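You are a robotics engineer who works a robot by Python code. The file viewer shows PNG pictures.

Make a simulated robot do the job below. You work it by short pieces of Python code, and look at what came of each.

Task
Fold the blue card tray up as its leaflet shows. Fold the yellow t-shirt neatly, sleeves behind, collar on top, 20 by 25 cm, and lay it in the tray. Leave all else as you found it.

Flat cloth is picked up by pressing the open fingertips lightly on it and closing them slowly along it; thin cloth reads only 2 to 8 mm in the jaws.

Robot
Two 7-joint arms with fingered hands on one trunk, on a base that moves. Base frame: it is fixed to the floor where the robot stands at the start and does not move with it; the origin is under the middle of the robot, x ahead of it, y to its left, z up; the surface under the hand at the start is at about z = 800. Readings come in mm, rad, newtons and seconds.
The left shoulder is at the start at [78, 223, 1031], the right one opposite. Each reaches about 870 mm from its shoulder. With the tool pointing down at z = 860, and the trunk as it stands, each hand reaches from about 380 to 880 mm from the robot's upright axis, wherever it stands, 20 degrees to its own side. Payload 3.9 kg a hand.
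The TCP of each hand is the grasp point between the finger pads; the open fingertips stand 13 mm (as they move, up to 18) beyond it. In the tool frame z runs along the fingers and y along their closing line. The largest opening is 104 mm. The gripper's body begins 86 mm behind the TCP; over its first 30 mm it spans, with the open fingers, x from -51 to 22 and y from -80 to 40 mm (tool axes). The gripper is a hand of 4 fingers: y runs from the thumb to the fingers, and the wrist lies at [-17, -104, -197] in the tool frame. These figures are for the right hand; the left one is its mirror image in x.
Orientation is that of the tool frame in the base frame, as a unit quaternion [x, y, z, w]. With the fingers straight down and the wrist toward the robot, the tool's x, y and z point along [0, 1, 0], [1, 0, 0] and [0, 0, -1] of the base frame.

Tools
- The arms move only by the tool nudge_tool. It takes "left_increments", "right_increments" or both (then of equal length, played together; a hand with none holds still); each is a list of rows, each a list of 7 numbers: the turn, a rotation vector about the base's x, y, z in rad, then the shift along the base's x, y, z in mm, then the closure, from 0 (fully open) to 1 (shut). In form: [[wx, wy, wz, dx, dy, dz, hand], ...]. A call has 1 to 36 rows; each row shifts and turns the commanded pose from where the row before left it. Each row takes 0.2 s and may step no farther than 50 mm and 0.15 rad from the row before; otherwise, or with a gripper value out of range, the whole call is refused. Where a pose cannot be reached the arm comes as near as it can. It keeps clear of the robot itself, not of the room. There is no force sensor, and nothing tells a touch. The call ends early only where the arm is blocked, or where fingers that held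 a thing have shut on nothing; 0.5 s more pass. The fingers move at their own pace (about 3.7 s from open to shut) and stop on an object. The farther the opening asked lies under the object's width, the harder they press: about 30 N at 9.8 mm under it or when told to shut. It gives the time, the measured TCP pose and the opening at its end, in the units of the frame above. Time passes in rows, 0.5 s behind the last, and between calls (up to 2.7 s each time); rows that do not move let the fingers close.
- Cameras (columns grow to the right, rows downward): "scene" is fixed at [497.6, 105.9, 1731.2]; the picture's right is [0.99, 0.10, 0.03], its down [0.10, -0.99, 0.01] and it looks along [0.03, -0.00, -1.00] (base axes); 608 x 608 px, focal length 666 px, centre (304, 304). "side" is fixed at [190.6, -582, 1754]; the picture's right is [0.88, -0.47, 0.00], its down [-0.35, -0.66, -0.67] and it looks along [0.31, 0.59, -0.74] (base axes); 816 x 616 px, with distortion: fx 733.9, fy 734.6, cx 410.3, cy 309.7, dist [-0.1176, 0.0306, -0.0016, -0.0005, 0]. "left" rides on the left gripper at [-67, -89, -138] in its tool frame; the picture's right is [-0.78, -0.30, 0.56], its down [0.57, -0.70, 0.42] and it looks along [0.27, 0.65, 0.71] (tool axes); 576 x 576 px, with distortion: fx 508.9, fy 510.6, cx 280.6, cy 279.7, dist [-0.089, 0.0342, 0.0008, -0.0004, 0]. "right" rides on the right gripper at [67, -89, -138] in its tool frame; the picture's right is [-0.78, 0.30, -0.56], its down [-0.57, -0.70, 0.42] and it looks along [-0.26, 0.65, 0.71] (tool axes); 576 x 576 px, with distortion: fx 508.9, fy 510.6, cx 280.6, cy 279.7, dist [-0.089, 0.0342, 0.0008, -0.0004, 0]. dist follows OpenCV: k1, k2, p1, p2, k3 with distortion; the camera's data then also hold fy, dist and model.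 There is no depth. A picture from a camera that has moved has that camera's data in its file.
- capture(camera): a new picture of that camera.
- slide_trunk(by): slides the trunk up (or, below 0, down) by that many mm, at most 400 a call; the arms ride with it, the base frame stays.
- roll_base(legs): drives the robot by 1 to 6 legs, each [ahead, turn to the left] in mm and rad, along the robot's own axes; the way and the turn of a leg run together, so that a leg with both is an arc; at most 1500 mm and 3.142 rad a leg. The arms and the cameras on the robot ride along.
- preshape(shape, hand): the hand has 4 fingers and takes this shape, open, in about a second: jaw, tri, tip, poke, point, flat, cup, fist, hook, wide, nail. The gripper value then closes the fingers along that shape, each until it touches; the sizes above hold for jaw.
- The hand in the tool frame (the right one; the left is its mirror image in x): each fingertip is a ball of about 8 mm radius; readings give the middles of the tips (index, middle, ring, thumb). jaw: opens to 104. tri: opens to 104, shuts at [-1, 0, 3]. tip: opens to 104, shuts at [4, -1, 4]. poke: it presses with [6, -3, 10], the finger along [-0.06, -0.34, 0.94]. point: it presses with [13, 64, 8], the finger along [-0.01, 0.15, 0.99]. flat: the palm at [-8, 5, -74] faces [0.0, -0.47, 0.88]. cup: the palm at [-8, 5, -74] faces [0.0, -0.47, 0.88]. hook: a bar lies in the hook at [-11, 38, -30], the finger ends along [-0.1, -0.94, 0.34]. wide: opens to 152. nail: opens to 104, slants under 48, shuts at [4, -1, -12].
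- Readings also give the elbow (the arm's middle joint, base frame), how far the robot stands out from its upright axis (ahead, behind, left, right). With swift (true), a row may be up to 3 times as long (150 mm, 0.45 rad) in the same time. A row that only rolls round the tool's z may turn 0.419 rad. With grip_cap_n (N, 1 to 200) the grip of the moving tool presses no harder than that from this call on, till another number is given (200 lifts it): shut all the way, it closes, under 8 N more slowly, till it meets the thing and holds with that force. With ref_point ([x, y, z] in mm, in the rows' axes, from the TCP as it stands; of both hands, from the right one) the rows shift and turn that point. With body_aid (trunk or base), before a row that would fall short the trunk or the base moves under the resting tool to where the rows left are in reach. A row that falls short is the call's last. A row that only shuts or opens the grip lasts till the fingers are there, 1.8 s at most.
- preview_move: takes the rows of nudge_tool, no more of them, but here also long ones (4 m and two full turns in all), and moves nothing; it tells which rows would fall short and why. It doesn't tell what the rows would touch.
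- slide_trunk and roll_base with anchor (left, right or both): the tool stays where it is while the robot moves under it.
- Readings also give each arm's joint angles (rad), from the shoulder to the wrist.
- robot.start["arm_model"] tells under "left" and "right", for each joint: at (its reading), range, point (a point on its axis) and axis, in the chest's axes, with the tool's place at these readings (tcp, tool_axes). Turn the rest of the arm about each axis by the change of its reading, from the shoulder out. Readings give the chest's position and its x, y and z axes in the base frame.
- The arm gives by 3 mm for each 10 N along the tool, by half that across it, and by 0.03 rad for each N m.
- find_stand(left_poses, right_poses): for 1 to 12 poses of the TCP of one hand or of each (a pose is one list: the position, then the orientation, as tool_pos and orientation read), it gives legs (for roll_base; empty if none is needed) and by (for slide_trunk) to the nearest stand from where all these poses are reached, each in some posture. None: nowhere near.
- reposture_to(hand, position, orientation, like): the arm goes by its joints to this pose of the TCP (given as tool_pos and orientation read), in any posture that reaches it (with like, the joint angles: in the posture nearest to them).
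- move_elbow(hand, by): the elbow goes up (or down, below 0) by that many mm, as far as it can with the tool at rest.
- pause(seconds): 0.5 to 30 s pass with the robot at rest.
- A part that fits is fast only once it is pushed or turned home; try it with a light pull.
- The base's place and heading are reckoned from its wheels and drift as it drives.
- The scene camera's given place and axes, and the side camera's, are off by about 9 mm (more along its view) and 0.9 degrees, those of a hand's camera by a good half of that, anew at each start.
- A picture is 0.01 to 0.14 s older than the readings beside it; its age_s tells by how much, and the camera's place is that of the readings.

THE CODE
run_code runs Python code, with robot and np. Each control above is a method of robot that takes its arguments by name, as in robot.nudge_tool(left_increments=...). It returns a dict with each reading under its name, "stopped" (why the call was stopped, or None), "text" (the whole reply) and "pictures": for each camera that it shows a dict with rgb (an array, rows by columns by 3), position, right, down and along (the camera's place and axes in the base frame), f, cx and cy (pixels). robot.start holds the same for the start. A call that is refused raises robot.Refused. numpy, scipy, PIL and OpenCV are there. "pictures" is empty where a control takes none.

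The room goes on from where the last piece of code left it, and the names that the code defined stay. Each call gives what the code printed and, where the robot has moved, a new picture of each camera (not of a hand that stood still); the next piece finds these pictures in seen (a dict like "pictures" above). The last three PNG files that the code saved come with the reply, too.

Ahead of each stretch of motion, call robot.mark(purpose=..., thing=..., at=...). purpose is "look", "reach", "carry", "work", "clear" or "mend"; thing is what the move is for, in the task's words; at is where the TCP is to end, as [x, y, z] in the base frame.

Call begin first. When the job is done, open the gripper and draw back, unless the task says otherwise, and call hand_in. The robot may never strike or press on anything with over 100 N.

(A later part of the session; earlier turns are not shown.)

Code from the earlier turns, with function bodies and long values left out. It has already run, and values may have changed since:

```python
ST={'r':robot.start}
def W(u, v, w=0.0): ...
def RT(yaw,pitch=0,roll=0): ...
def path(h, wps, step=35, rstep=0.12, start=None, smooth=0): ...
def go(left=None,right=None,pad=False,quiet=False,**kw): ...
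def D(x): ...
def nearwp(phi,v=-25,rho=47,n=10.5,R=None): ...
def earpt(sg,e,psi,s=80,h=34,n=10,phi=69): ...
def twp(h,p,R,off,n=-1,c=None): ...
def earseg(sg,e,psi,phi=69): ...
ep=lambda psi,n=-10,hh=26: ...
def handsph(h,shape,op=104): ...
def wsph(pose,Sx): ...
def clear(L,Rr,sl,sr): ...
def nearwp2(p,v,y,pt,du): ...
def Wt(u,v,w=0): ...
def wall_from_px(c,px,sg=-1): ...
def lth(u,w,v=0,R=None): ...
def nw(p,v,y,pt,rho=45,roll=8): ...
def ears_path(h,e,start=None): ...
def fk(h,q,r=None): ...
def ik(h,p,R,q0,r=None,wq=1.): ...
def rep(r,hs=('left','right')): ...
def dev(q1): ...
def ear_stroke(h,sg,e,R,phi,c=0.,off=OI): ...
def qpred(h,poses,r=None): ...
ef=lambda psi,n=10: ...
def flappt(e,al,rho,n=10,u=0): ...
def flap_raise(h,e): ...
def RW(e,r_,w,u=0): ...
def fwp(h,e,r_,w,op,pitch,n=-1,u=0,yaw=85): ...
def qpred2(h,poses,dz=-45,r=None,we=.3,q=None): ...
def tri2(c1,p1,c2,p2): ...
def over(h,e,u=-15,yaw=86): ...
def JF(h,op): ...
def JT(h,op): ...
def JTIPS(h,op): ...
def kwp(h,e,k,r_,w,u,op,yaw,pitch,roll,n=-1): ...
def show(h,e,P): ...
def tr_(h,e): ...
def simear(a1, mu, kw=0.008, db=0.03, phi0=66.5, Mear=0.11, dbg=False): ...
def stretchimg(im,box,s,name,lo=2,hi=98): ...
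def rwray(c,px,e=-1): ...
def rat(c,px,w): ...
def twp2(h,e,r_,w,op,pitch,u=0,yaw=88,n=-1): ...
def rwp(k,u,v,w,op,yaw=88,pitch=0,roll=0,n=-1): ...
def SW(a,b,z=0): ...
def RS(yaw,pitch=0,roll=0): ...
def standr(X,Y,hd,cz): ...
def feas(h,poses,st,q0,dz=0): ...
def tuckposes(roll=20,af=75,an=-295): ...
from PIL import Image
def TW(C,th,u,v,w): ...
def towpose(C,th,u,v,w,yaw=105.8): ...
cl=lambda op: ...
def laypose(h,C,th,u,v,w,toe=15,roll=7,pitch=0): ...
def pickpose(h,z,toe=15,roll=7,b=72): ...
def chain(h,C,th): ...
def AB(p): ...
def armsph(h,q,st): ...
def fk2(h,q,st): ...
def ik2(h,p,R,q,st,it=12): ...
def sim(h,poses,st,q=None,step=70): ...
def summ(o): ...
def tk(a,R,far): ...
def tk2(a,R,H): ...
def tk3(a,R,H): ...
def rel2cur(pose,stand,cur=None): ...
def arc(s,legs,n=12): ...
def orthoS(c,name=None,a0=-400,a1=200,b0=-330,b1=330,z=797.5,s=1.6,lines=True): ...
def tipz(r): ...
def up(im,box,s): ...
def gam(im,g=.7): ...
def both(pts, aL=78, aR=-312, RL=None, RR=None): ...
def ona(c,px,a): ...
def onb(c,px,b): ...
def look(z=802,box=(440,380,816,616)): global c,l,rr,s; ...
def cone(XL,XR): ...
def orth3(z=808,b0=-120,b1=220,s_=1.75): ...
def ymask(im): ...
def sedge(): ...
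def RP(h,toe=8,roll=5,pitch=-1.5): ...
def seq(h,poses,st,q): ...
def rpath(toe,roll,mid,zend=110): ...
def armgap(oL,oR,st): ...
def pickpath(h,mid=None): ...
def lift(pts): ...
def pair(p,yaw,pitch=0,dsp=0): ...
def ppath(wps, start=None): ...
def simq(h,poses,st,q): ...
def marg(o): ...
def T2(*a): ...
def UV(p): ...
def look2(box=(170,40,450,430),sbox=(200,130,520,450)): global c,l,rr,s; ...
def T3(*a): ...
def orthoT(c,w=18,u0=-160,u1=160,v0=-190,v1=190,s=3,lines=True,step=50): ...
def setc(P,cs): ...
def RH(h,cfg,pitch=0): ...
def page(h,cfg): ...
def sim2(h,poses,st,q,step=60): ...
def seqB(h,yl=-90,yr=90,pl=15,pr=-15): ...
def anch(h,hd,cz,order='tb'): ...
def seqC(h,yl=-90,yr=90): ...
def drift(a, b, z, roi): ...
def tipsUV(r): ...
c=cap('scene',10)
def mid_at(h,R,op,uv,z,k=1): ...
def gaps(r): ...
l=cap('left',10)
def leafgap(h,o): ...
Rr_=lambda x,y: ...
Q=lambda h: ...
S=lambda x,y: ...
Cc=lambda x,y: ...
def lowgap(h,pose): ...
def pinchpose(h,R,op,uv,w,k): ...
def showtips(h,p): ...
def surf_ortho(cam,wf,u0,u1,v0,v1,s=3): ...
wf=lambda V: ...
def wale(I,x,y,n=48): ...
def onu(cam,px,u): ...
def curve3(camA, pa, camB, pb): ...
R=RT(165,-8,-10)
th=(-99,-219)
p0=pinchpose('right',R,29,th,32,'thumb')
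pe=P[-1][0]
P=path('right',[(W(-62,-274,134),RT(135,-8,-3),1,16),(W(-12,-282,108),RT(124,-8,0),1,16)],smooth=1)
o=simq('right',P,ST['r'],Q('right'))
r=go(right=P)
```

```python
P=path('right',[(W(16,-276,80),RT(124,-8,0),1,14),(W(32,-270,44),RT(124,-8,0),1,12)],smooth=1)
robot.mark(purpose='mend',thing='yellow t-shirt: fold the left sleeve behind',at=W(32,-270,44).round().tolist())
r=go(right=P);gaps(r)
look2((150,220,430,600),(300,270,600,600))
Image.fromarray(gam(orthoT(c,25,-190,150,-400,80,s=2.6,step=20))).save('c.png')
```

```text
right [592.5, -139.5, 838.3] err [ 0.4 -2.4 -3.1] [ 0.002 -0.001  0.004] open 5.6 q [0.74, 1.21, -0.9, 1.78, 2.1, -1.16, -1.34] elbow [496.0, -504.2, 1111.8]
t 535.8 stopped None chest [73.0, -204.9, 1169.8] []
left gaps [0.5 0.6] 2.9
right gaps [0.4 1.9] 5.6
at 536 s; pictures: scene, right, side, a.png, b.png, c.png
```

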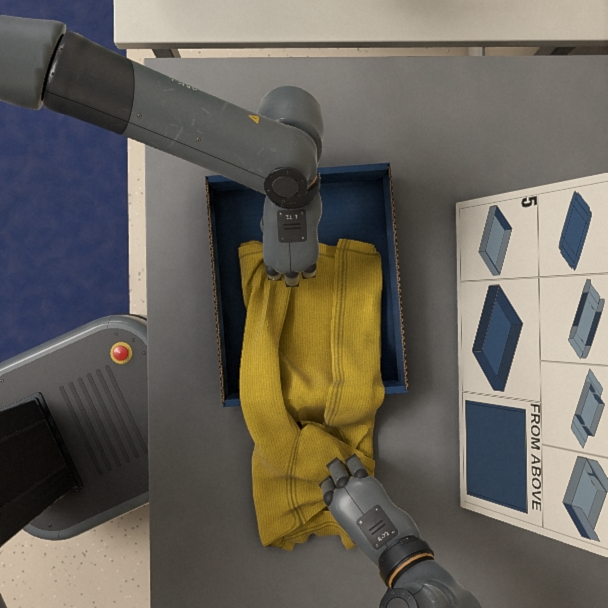

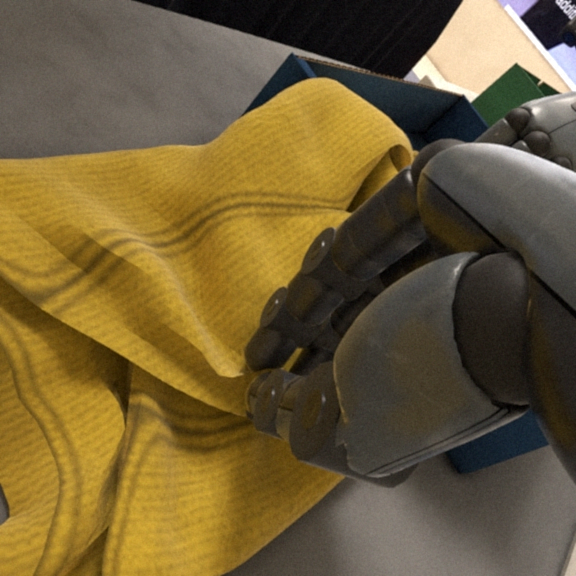

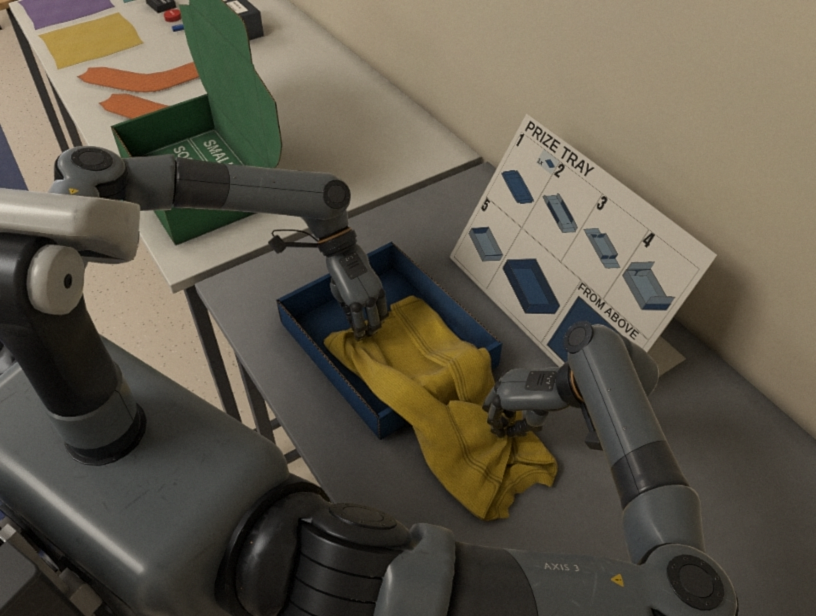

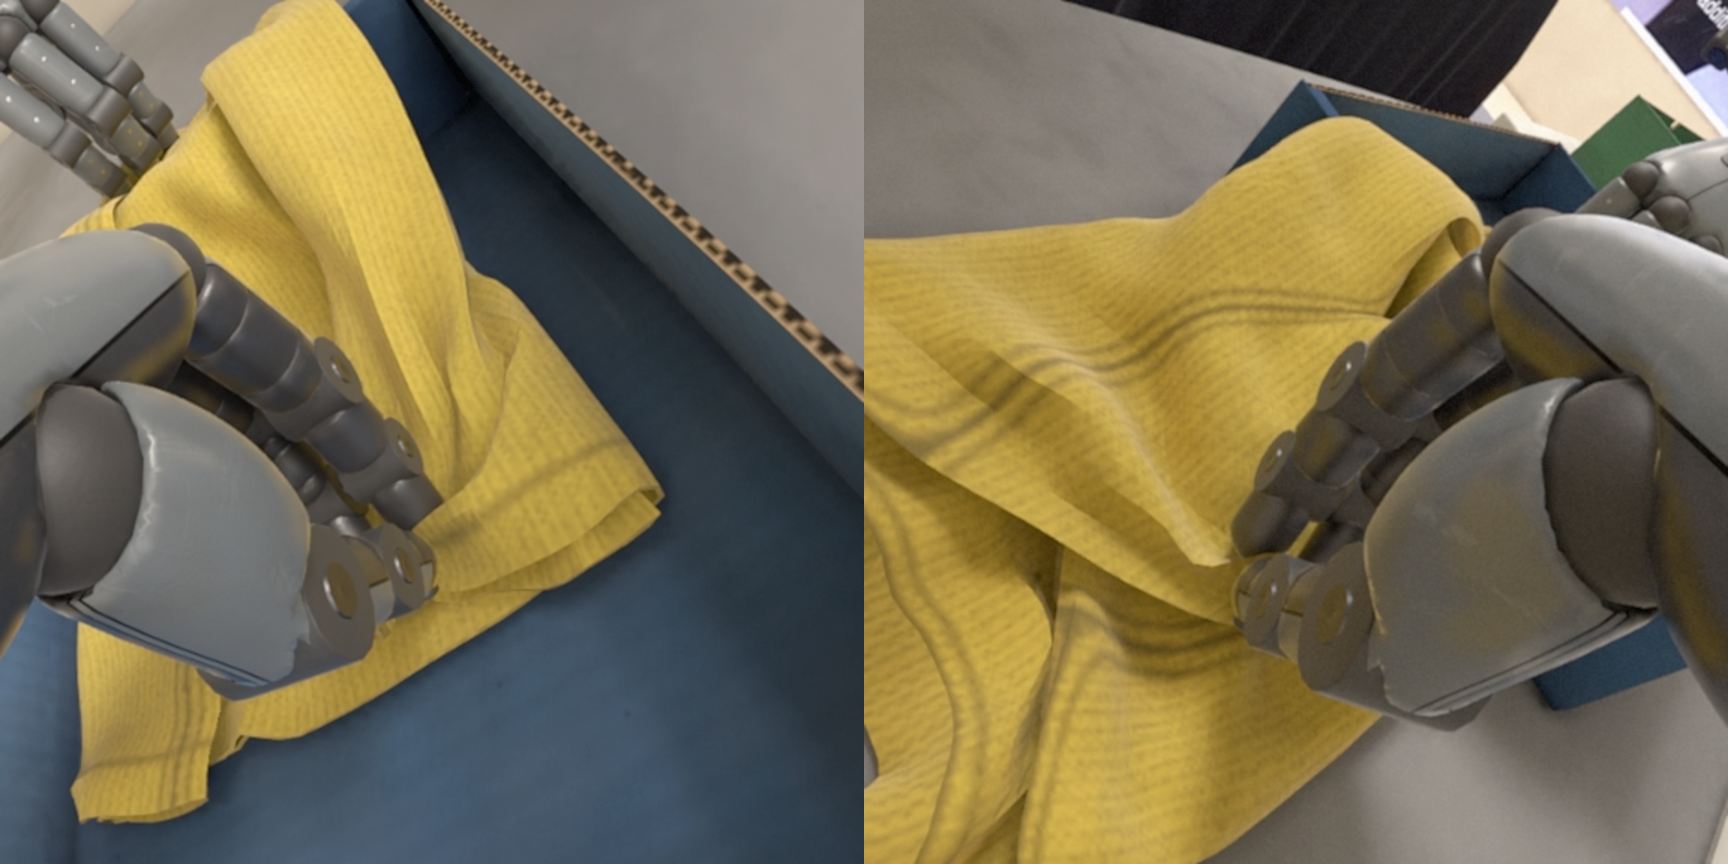

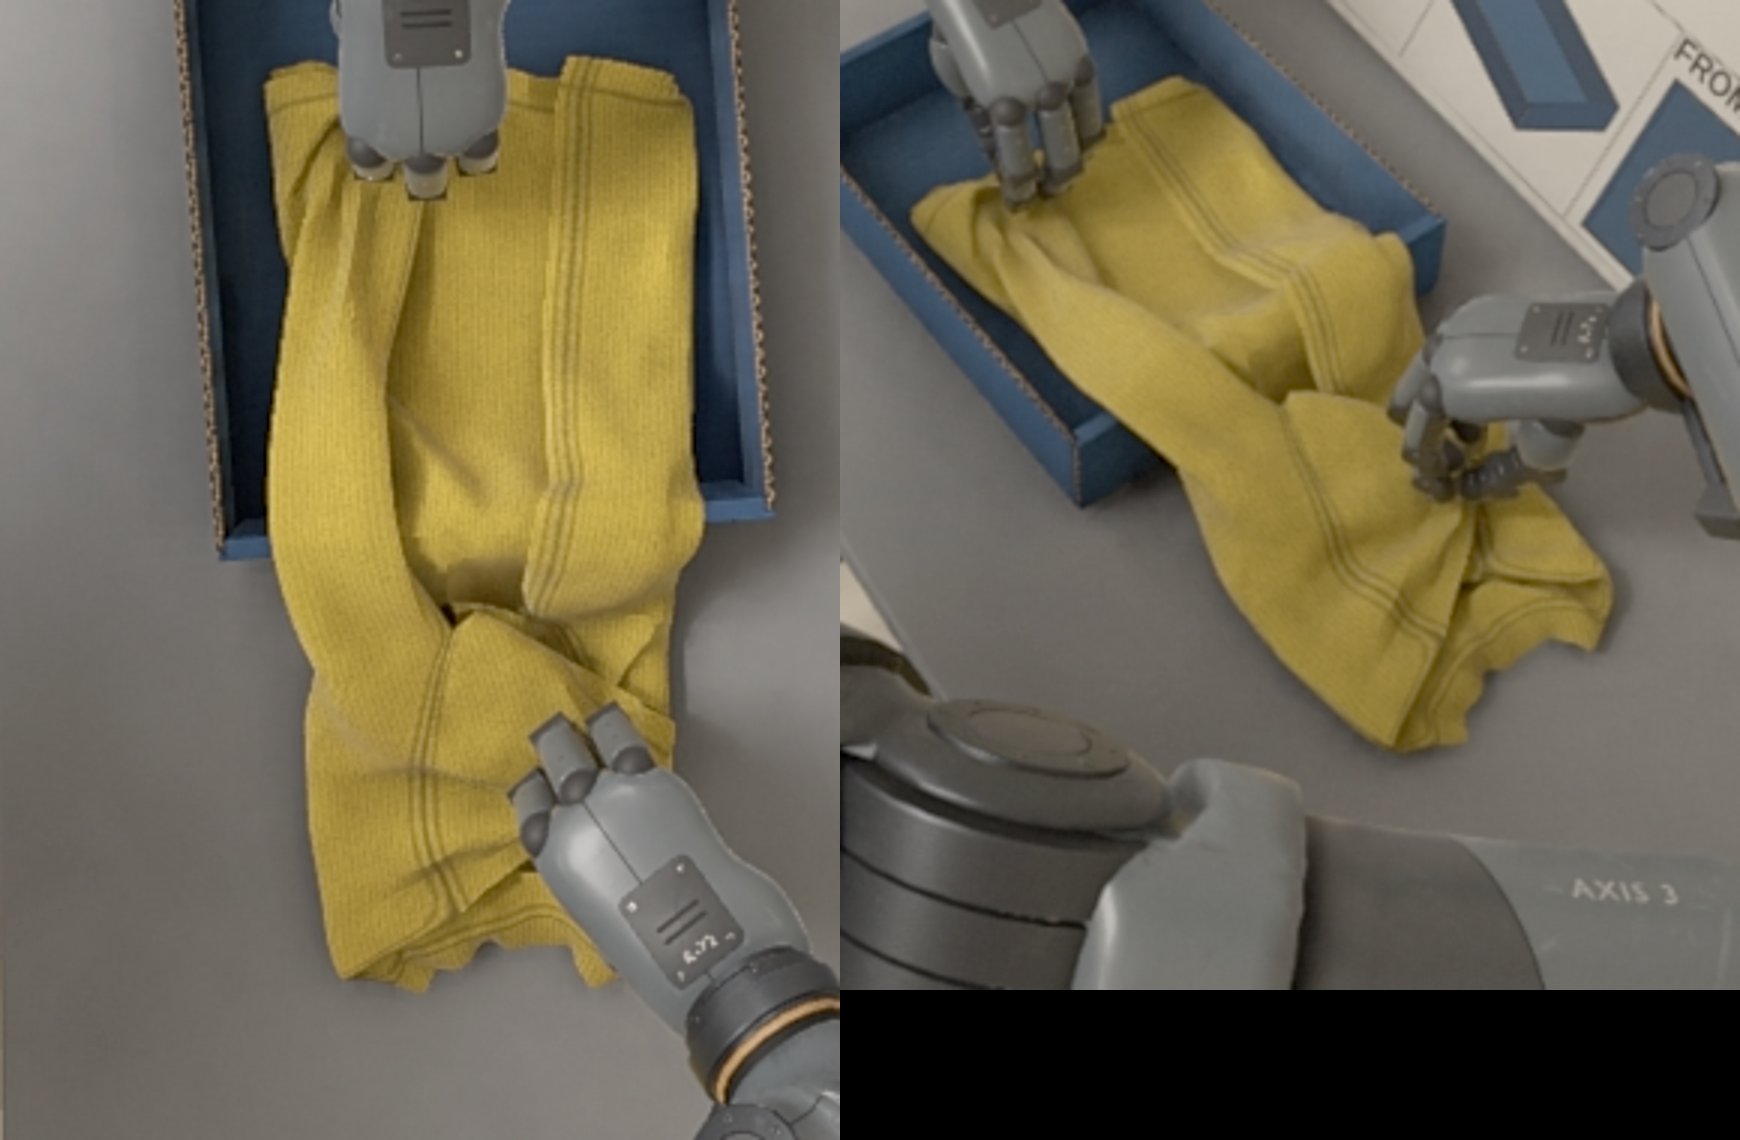

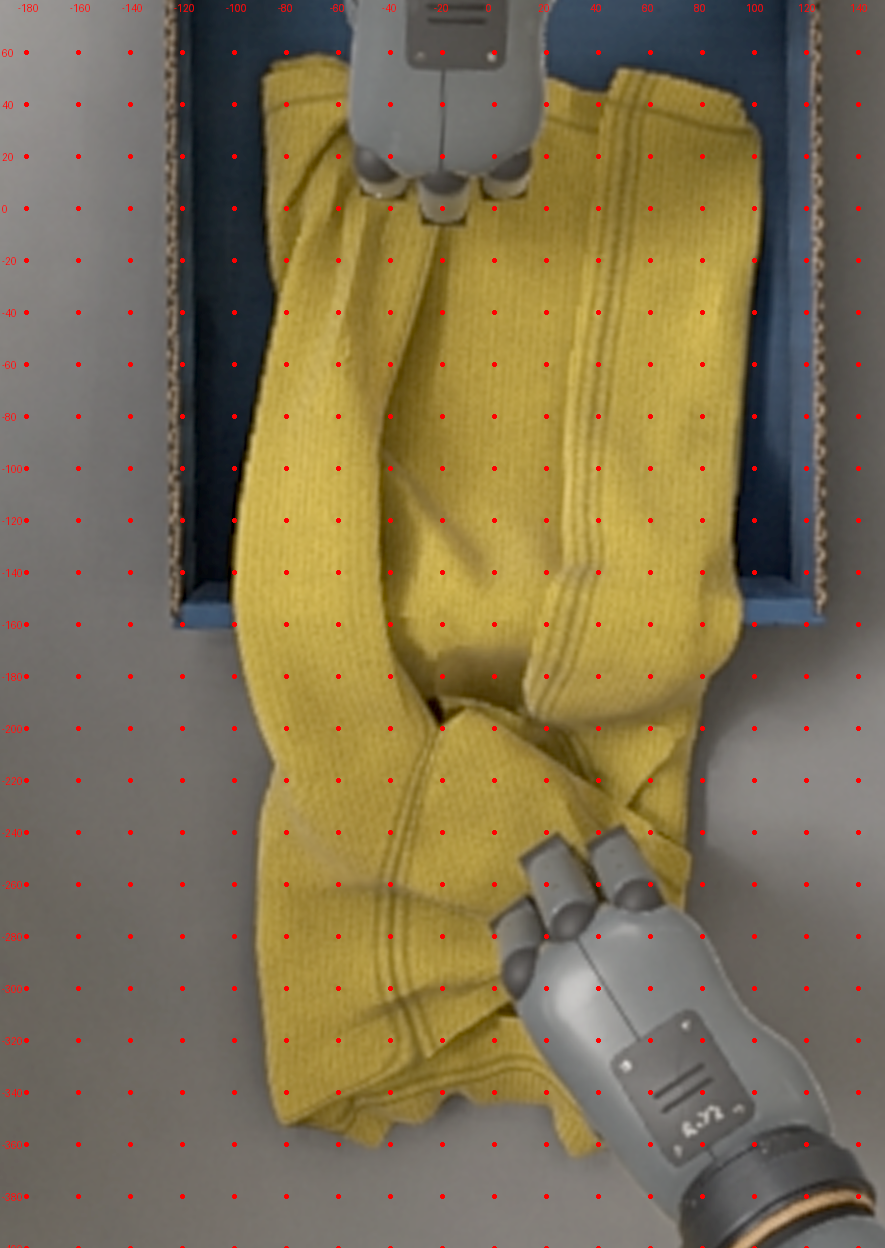

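```python
L=path('left',[(W(-27,58,40),RT(-90,-4),1,-5)])
P=path('right',[(W(32,-298,58),RT(120,-8,0),1,-5)])
robot.mark(purpose='mend',thing='yellow t-shirt: straighten the left flap',at=W(32,-298,58).round().tolist())
r=go(left=L,right=P);gaps(r)
look2((150,220,430,600),(300,270,600,600))
Image.fromarray(gam(orthoT(c,25,-190,150,-400,80,s=2.6,step=20))).save('c.png')
```

```text
left [490.8, 179.5, 837.3] err [-0.2 -0.9 -0.1] [ 0.002 -0.001  0.   ] open 2.9 q [1.26, 0.99, -1.44, 1.45, 2.32, -1.12, -1.51] elbow [169.0, 294.0, 1165.9]
right [596.1, -166.9, 852.8] err [ 0.3 -2.  -2.6] [ 0.001  0.004 -0.001] open 5.6 q [0.7, 1.32, -0.87, 1.84, 2.16, -1.12, -1.33] elbow [484.0, -528.7, 1133.1]
t 537.6 stopped None chest [73.1, -204.7, 1172.0] []
left gaps [0.5 0.6] 2.9
right gaps [0.4 1.9] 5.6
at 538 s; pictures: scene, right, left, side, a.png, b.png, c.png
```

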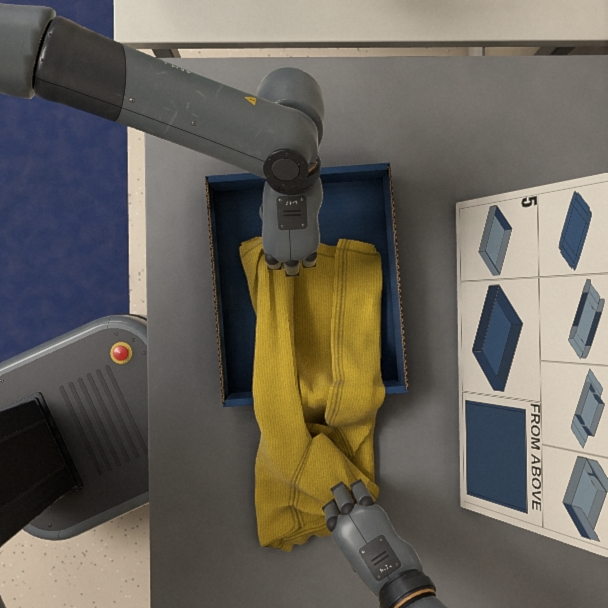

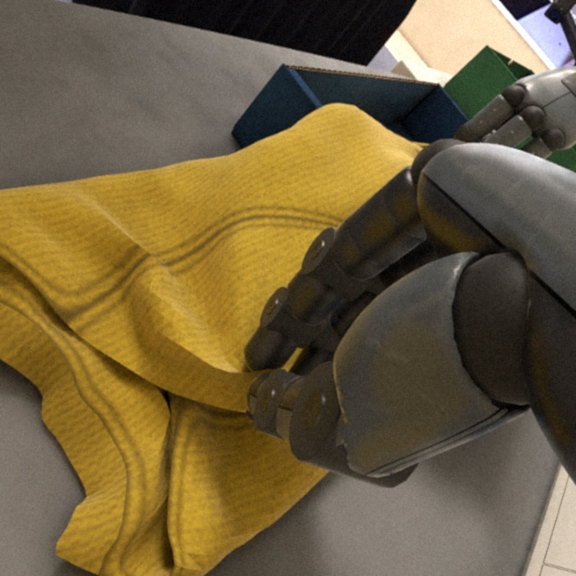

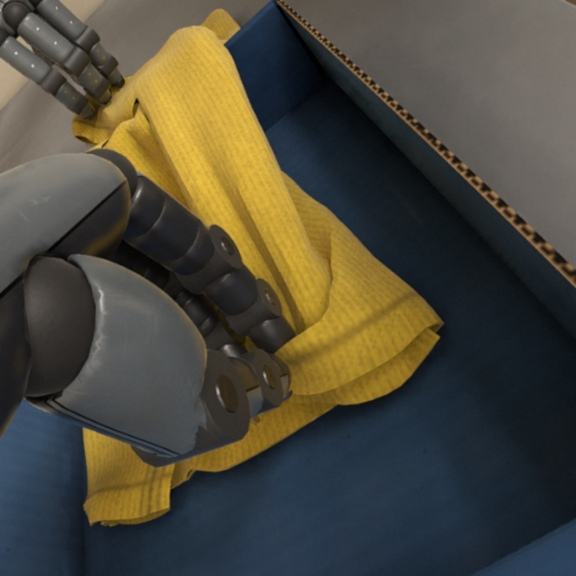

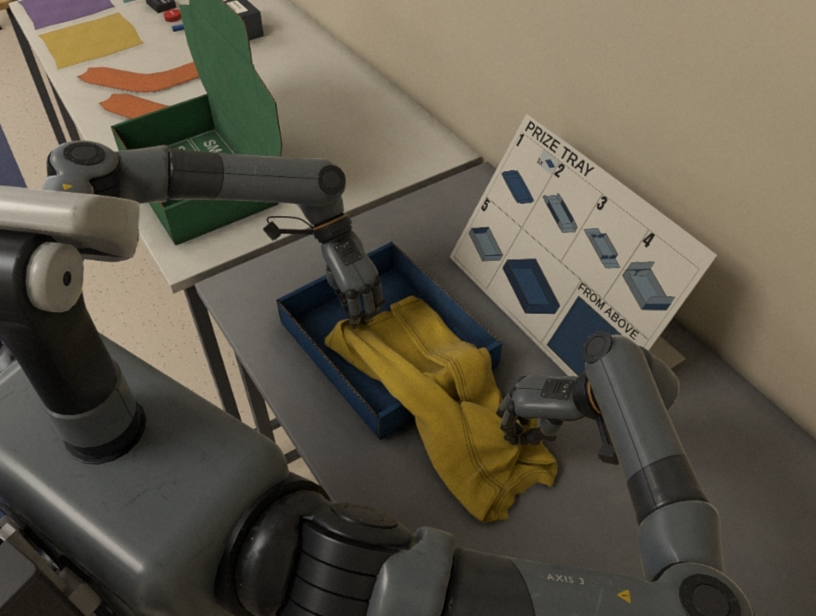

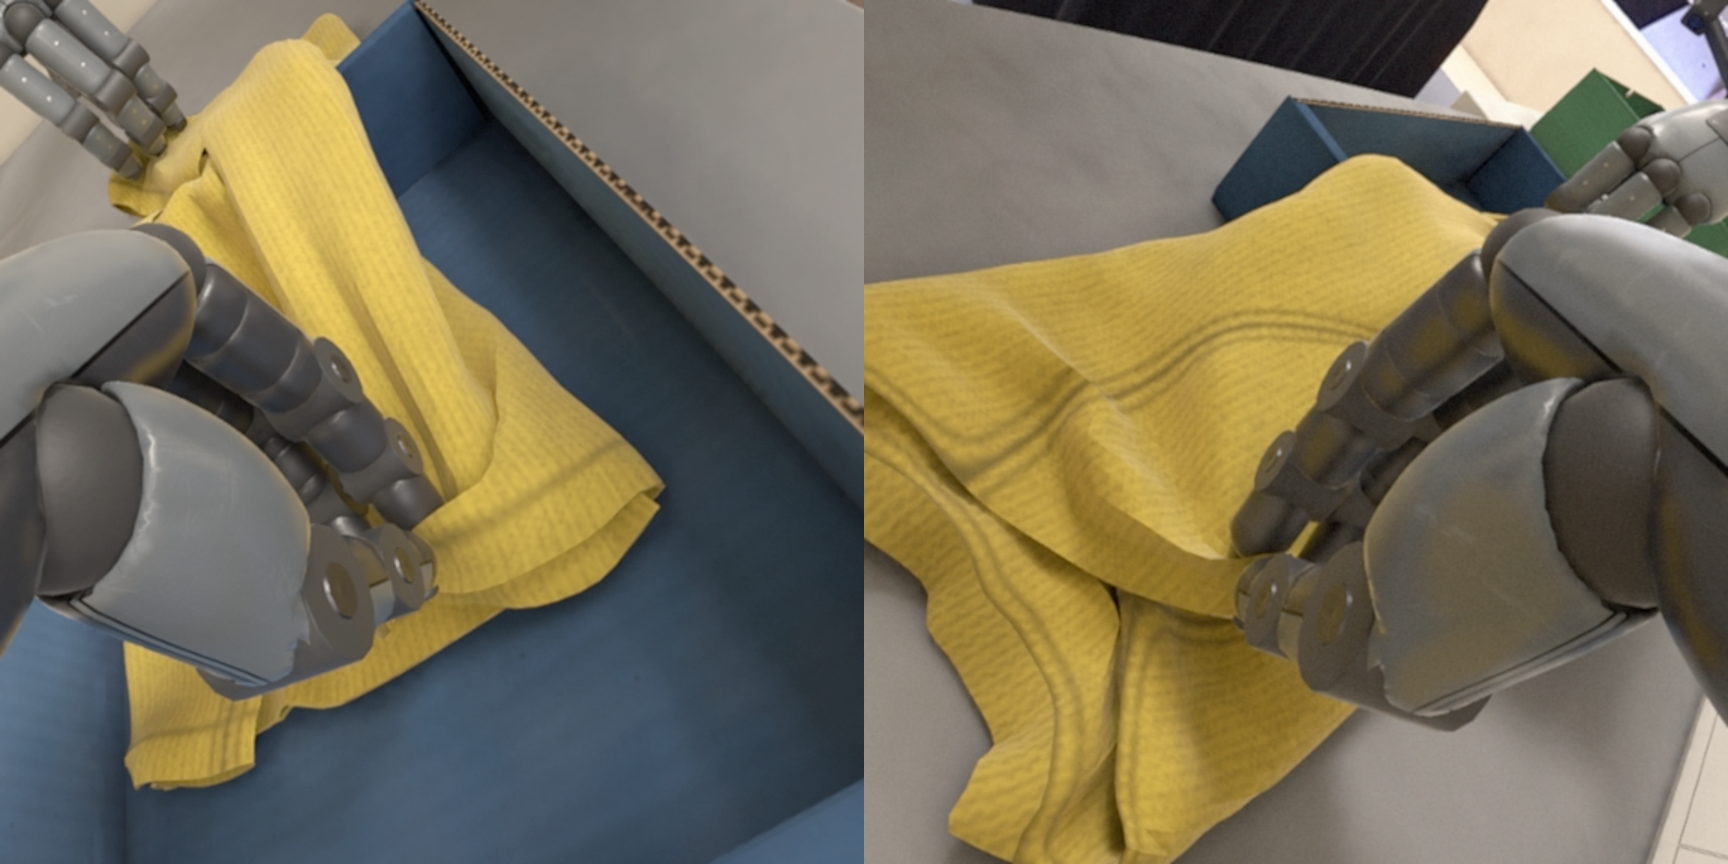

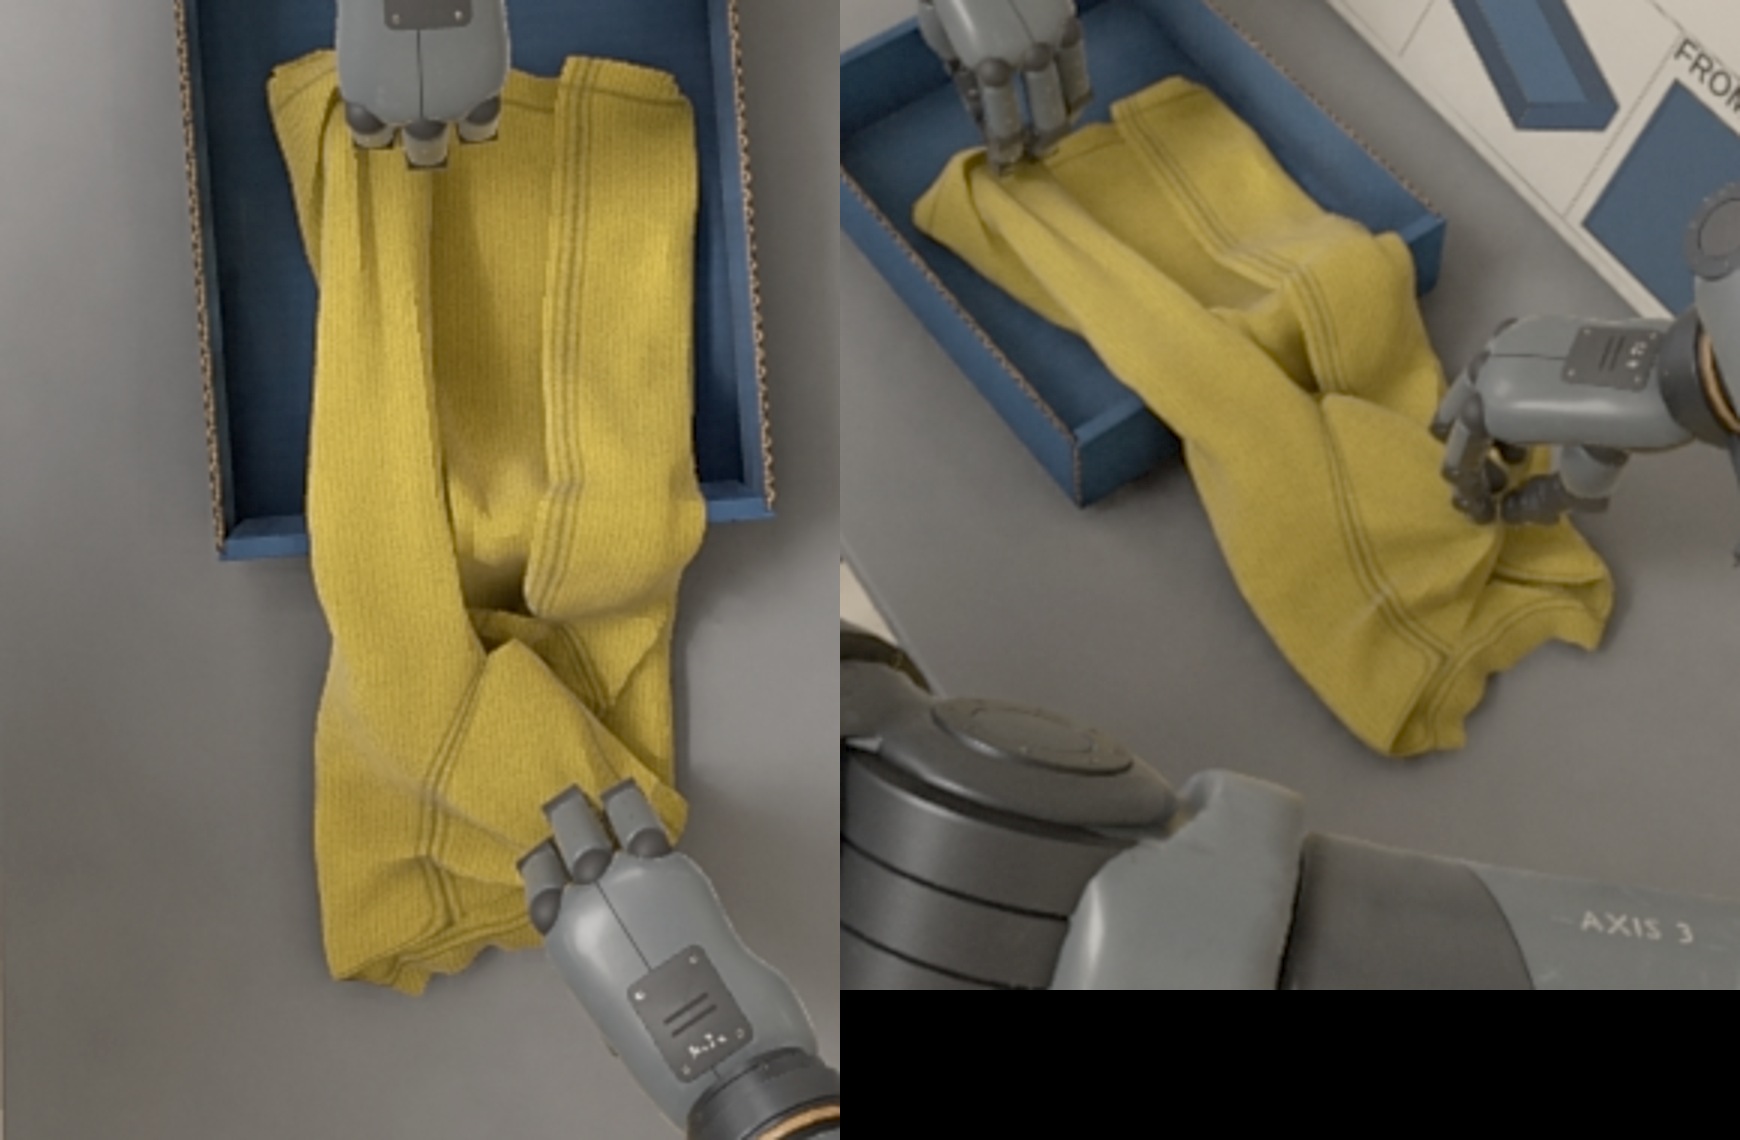

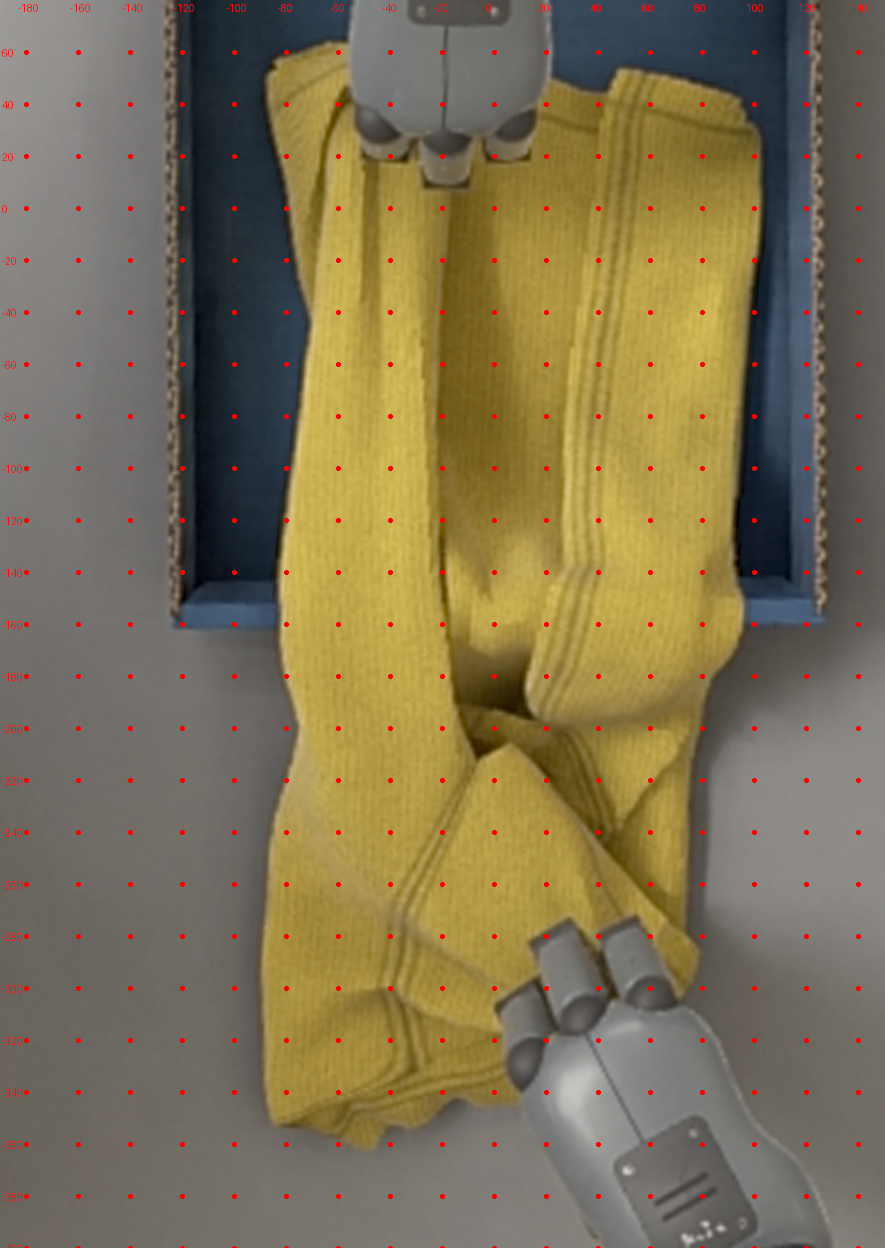

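```python
def wallgap(h,pose,dv=4.):
    A,ra=wsph(pose,handsph(h,'jaw',104*(1-pose[2])));U=UV(A);out=[]
    for cu,cv,hu,hv in ((-1,140+dv,125,6),(-1,-152+dv,125,6),(-122,-5,3,155),(120,-5,3,155)):
        d=np.c_[np.maximum(np.abs(U[:,0]-cu)-hu,0),np.maximum(np.abs(U[:,1]-cv)-hv,0),np.maximum(U[:,2]-61,0)]
        out.append(round(float((np.linalg.norm(d,axis=1)-ra).min())))
    return out
def hemslide(op,tv=102,wt=7.,dw=3.5):
    pit=-np.degrees(np.arcsin((dw+2.2)/(op+14)));return pinchpose('left',RT(-90,pit),op,(11,tv),wt,'thumb')
for op in (60,45,28):
    p=hemslide(op);print(op,wallgap('left',p));showtips('left',p)
A=orthoT(l,6,-130,130,-40,150,s=4,step=20);Image.fromarray(gam(A)).save('a.png')
```

```text
60 [17, 157, 88, 61]
[[2.0, 28.0, 9.8], [21.6, 27.6, 11.2], [44.0, 25.6, 15.2], [11.0, 102.0, 7.0]]
45 [8, 166, 89, 61]
[[2.0, 43.0, 9.8], [21.6, 42.6, 11.3], [44.0, 40.7, 15.3], [11.0, 102.0, 7.0]]
28 [-3, 177, 90, 61]
[[2.0, 60.0, 9.8], [21.6, 59.7, 11.3], [44.0, 57.9, 15.4], [11.0, 102.0, 7.0]]
at 538 s; pictures: a.png
```

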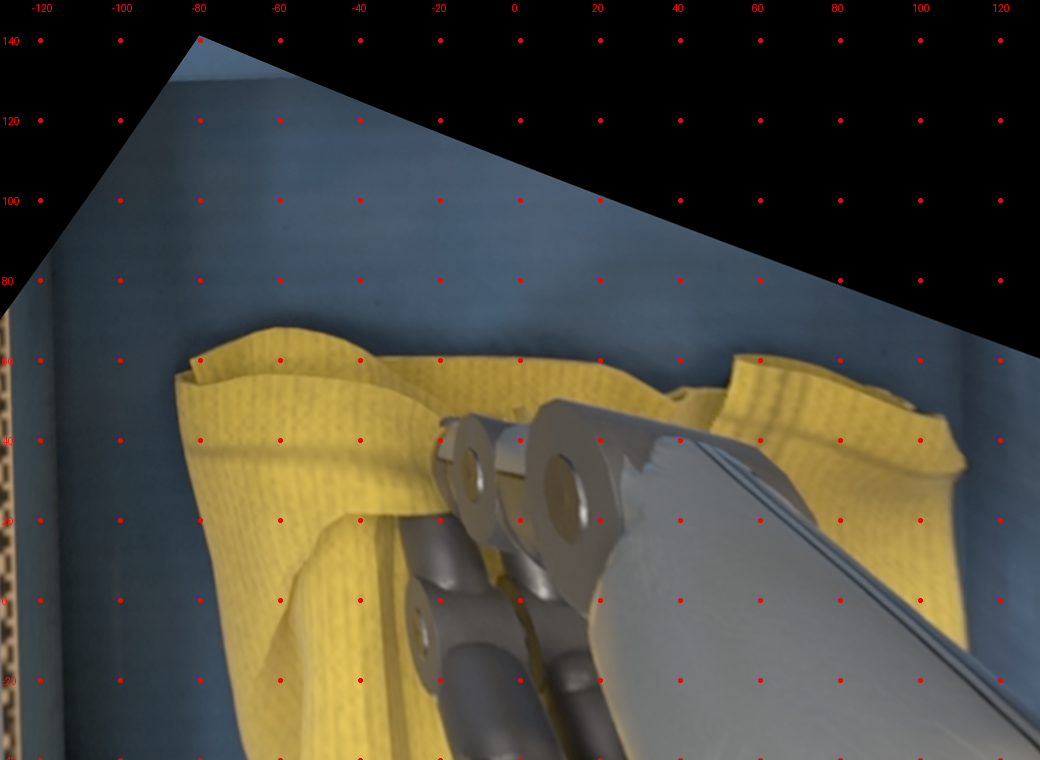

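```python
def hemslide(op,tv=98,wt=7.,dw=3.5,u=21):
    pit=-np.degrees(np.arcsin((dw+2.2)/(op+14)));return pinchpose('left',RT(-90,pit),op,(u,tv),wt,'thumb')
RL=RT(-90,-4)
L=path('left',[(W(-32,50,20),RL,1,-4)])
T=JTIPS('left',3);fc=UV(L[-1][0]+RL@((T[0]+T[1])/2))
for op in (8,13,18,23): L.append(pinchpose('left',RL,op,fc[:2],fc[2]+(op-8)*.25,'fing'))
h=hemslide(58)
L+=path('left',[(L[-1][0]+[0,0,22],RL,cl(33),-2),(h[0]+[0,0,32],h[1],cl(58),-5)],start=L[-1])
R=RT(122,-8)
P=path('right',[(W(20,-273,32),R,1,-4)]);e=P[-1][0]
for op in (8,13,18,23): P.append([e+[0,0,(op-8)*.25],R,cl(op)])
P+=path('right',[(e+[0,0,32],R,cl(33),-2),(W(52,-352,95),RT(95,-10),cl(55),-5)],start=P[-1])
print(len(L),len(P))
robot.mark(purpose='mend',thing='yellow t-shirt: lay the left flap and sleeve down',at=(h[0]+[0,0,32]).round().tolist())
r=go(left=L,right=P);tipsUV(r)
look2((150,190,430,600),(300,250,600,600))
Image.fromarray(gam(orthoT(c,20,-190,150,-400,100,s=2.6,step=20))).save('c.png')
```

```text
15 15
left [536.5, 190.3, 843.2] err [-1.6 -0.6  1.5] [ 0.005  0.001 -0.   ] open 56.5 q [1.28, 0.82, -1.39, 1.17, 2.32, -1.24, -1.56] elbow [211.0, 268.9, 1153.0]
right [623.2, -218.1, 889.1] err [ 0.6 -2.3 -3.3] [-0.003  0.001  0.002] open 54.7 q [0.55, 1.63, -0.77, 1.98, 2.33, -0.82, -1.17] elbow [440.1, -579.9, 1195.0]
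t 541.8 stopped None chest [73.2, -204.6, 1172.4] []
left tips u,v,z [[9.5, 25.9, 841.8], [30.2, 24.4, 842.6], [52.7, 24.6, 845.1], [19.5, 98.7, 837.7]]
right tips u,v,z [[39.0, -319.5, 891.3], [60.2, -318.4, 891.6], [82.0, -317.4, 896.0], [55.4, -389.5, 879.8]]
at 542 s; pictures: scene, right, left, side, a.png, b.png, c.png
```

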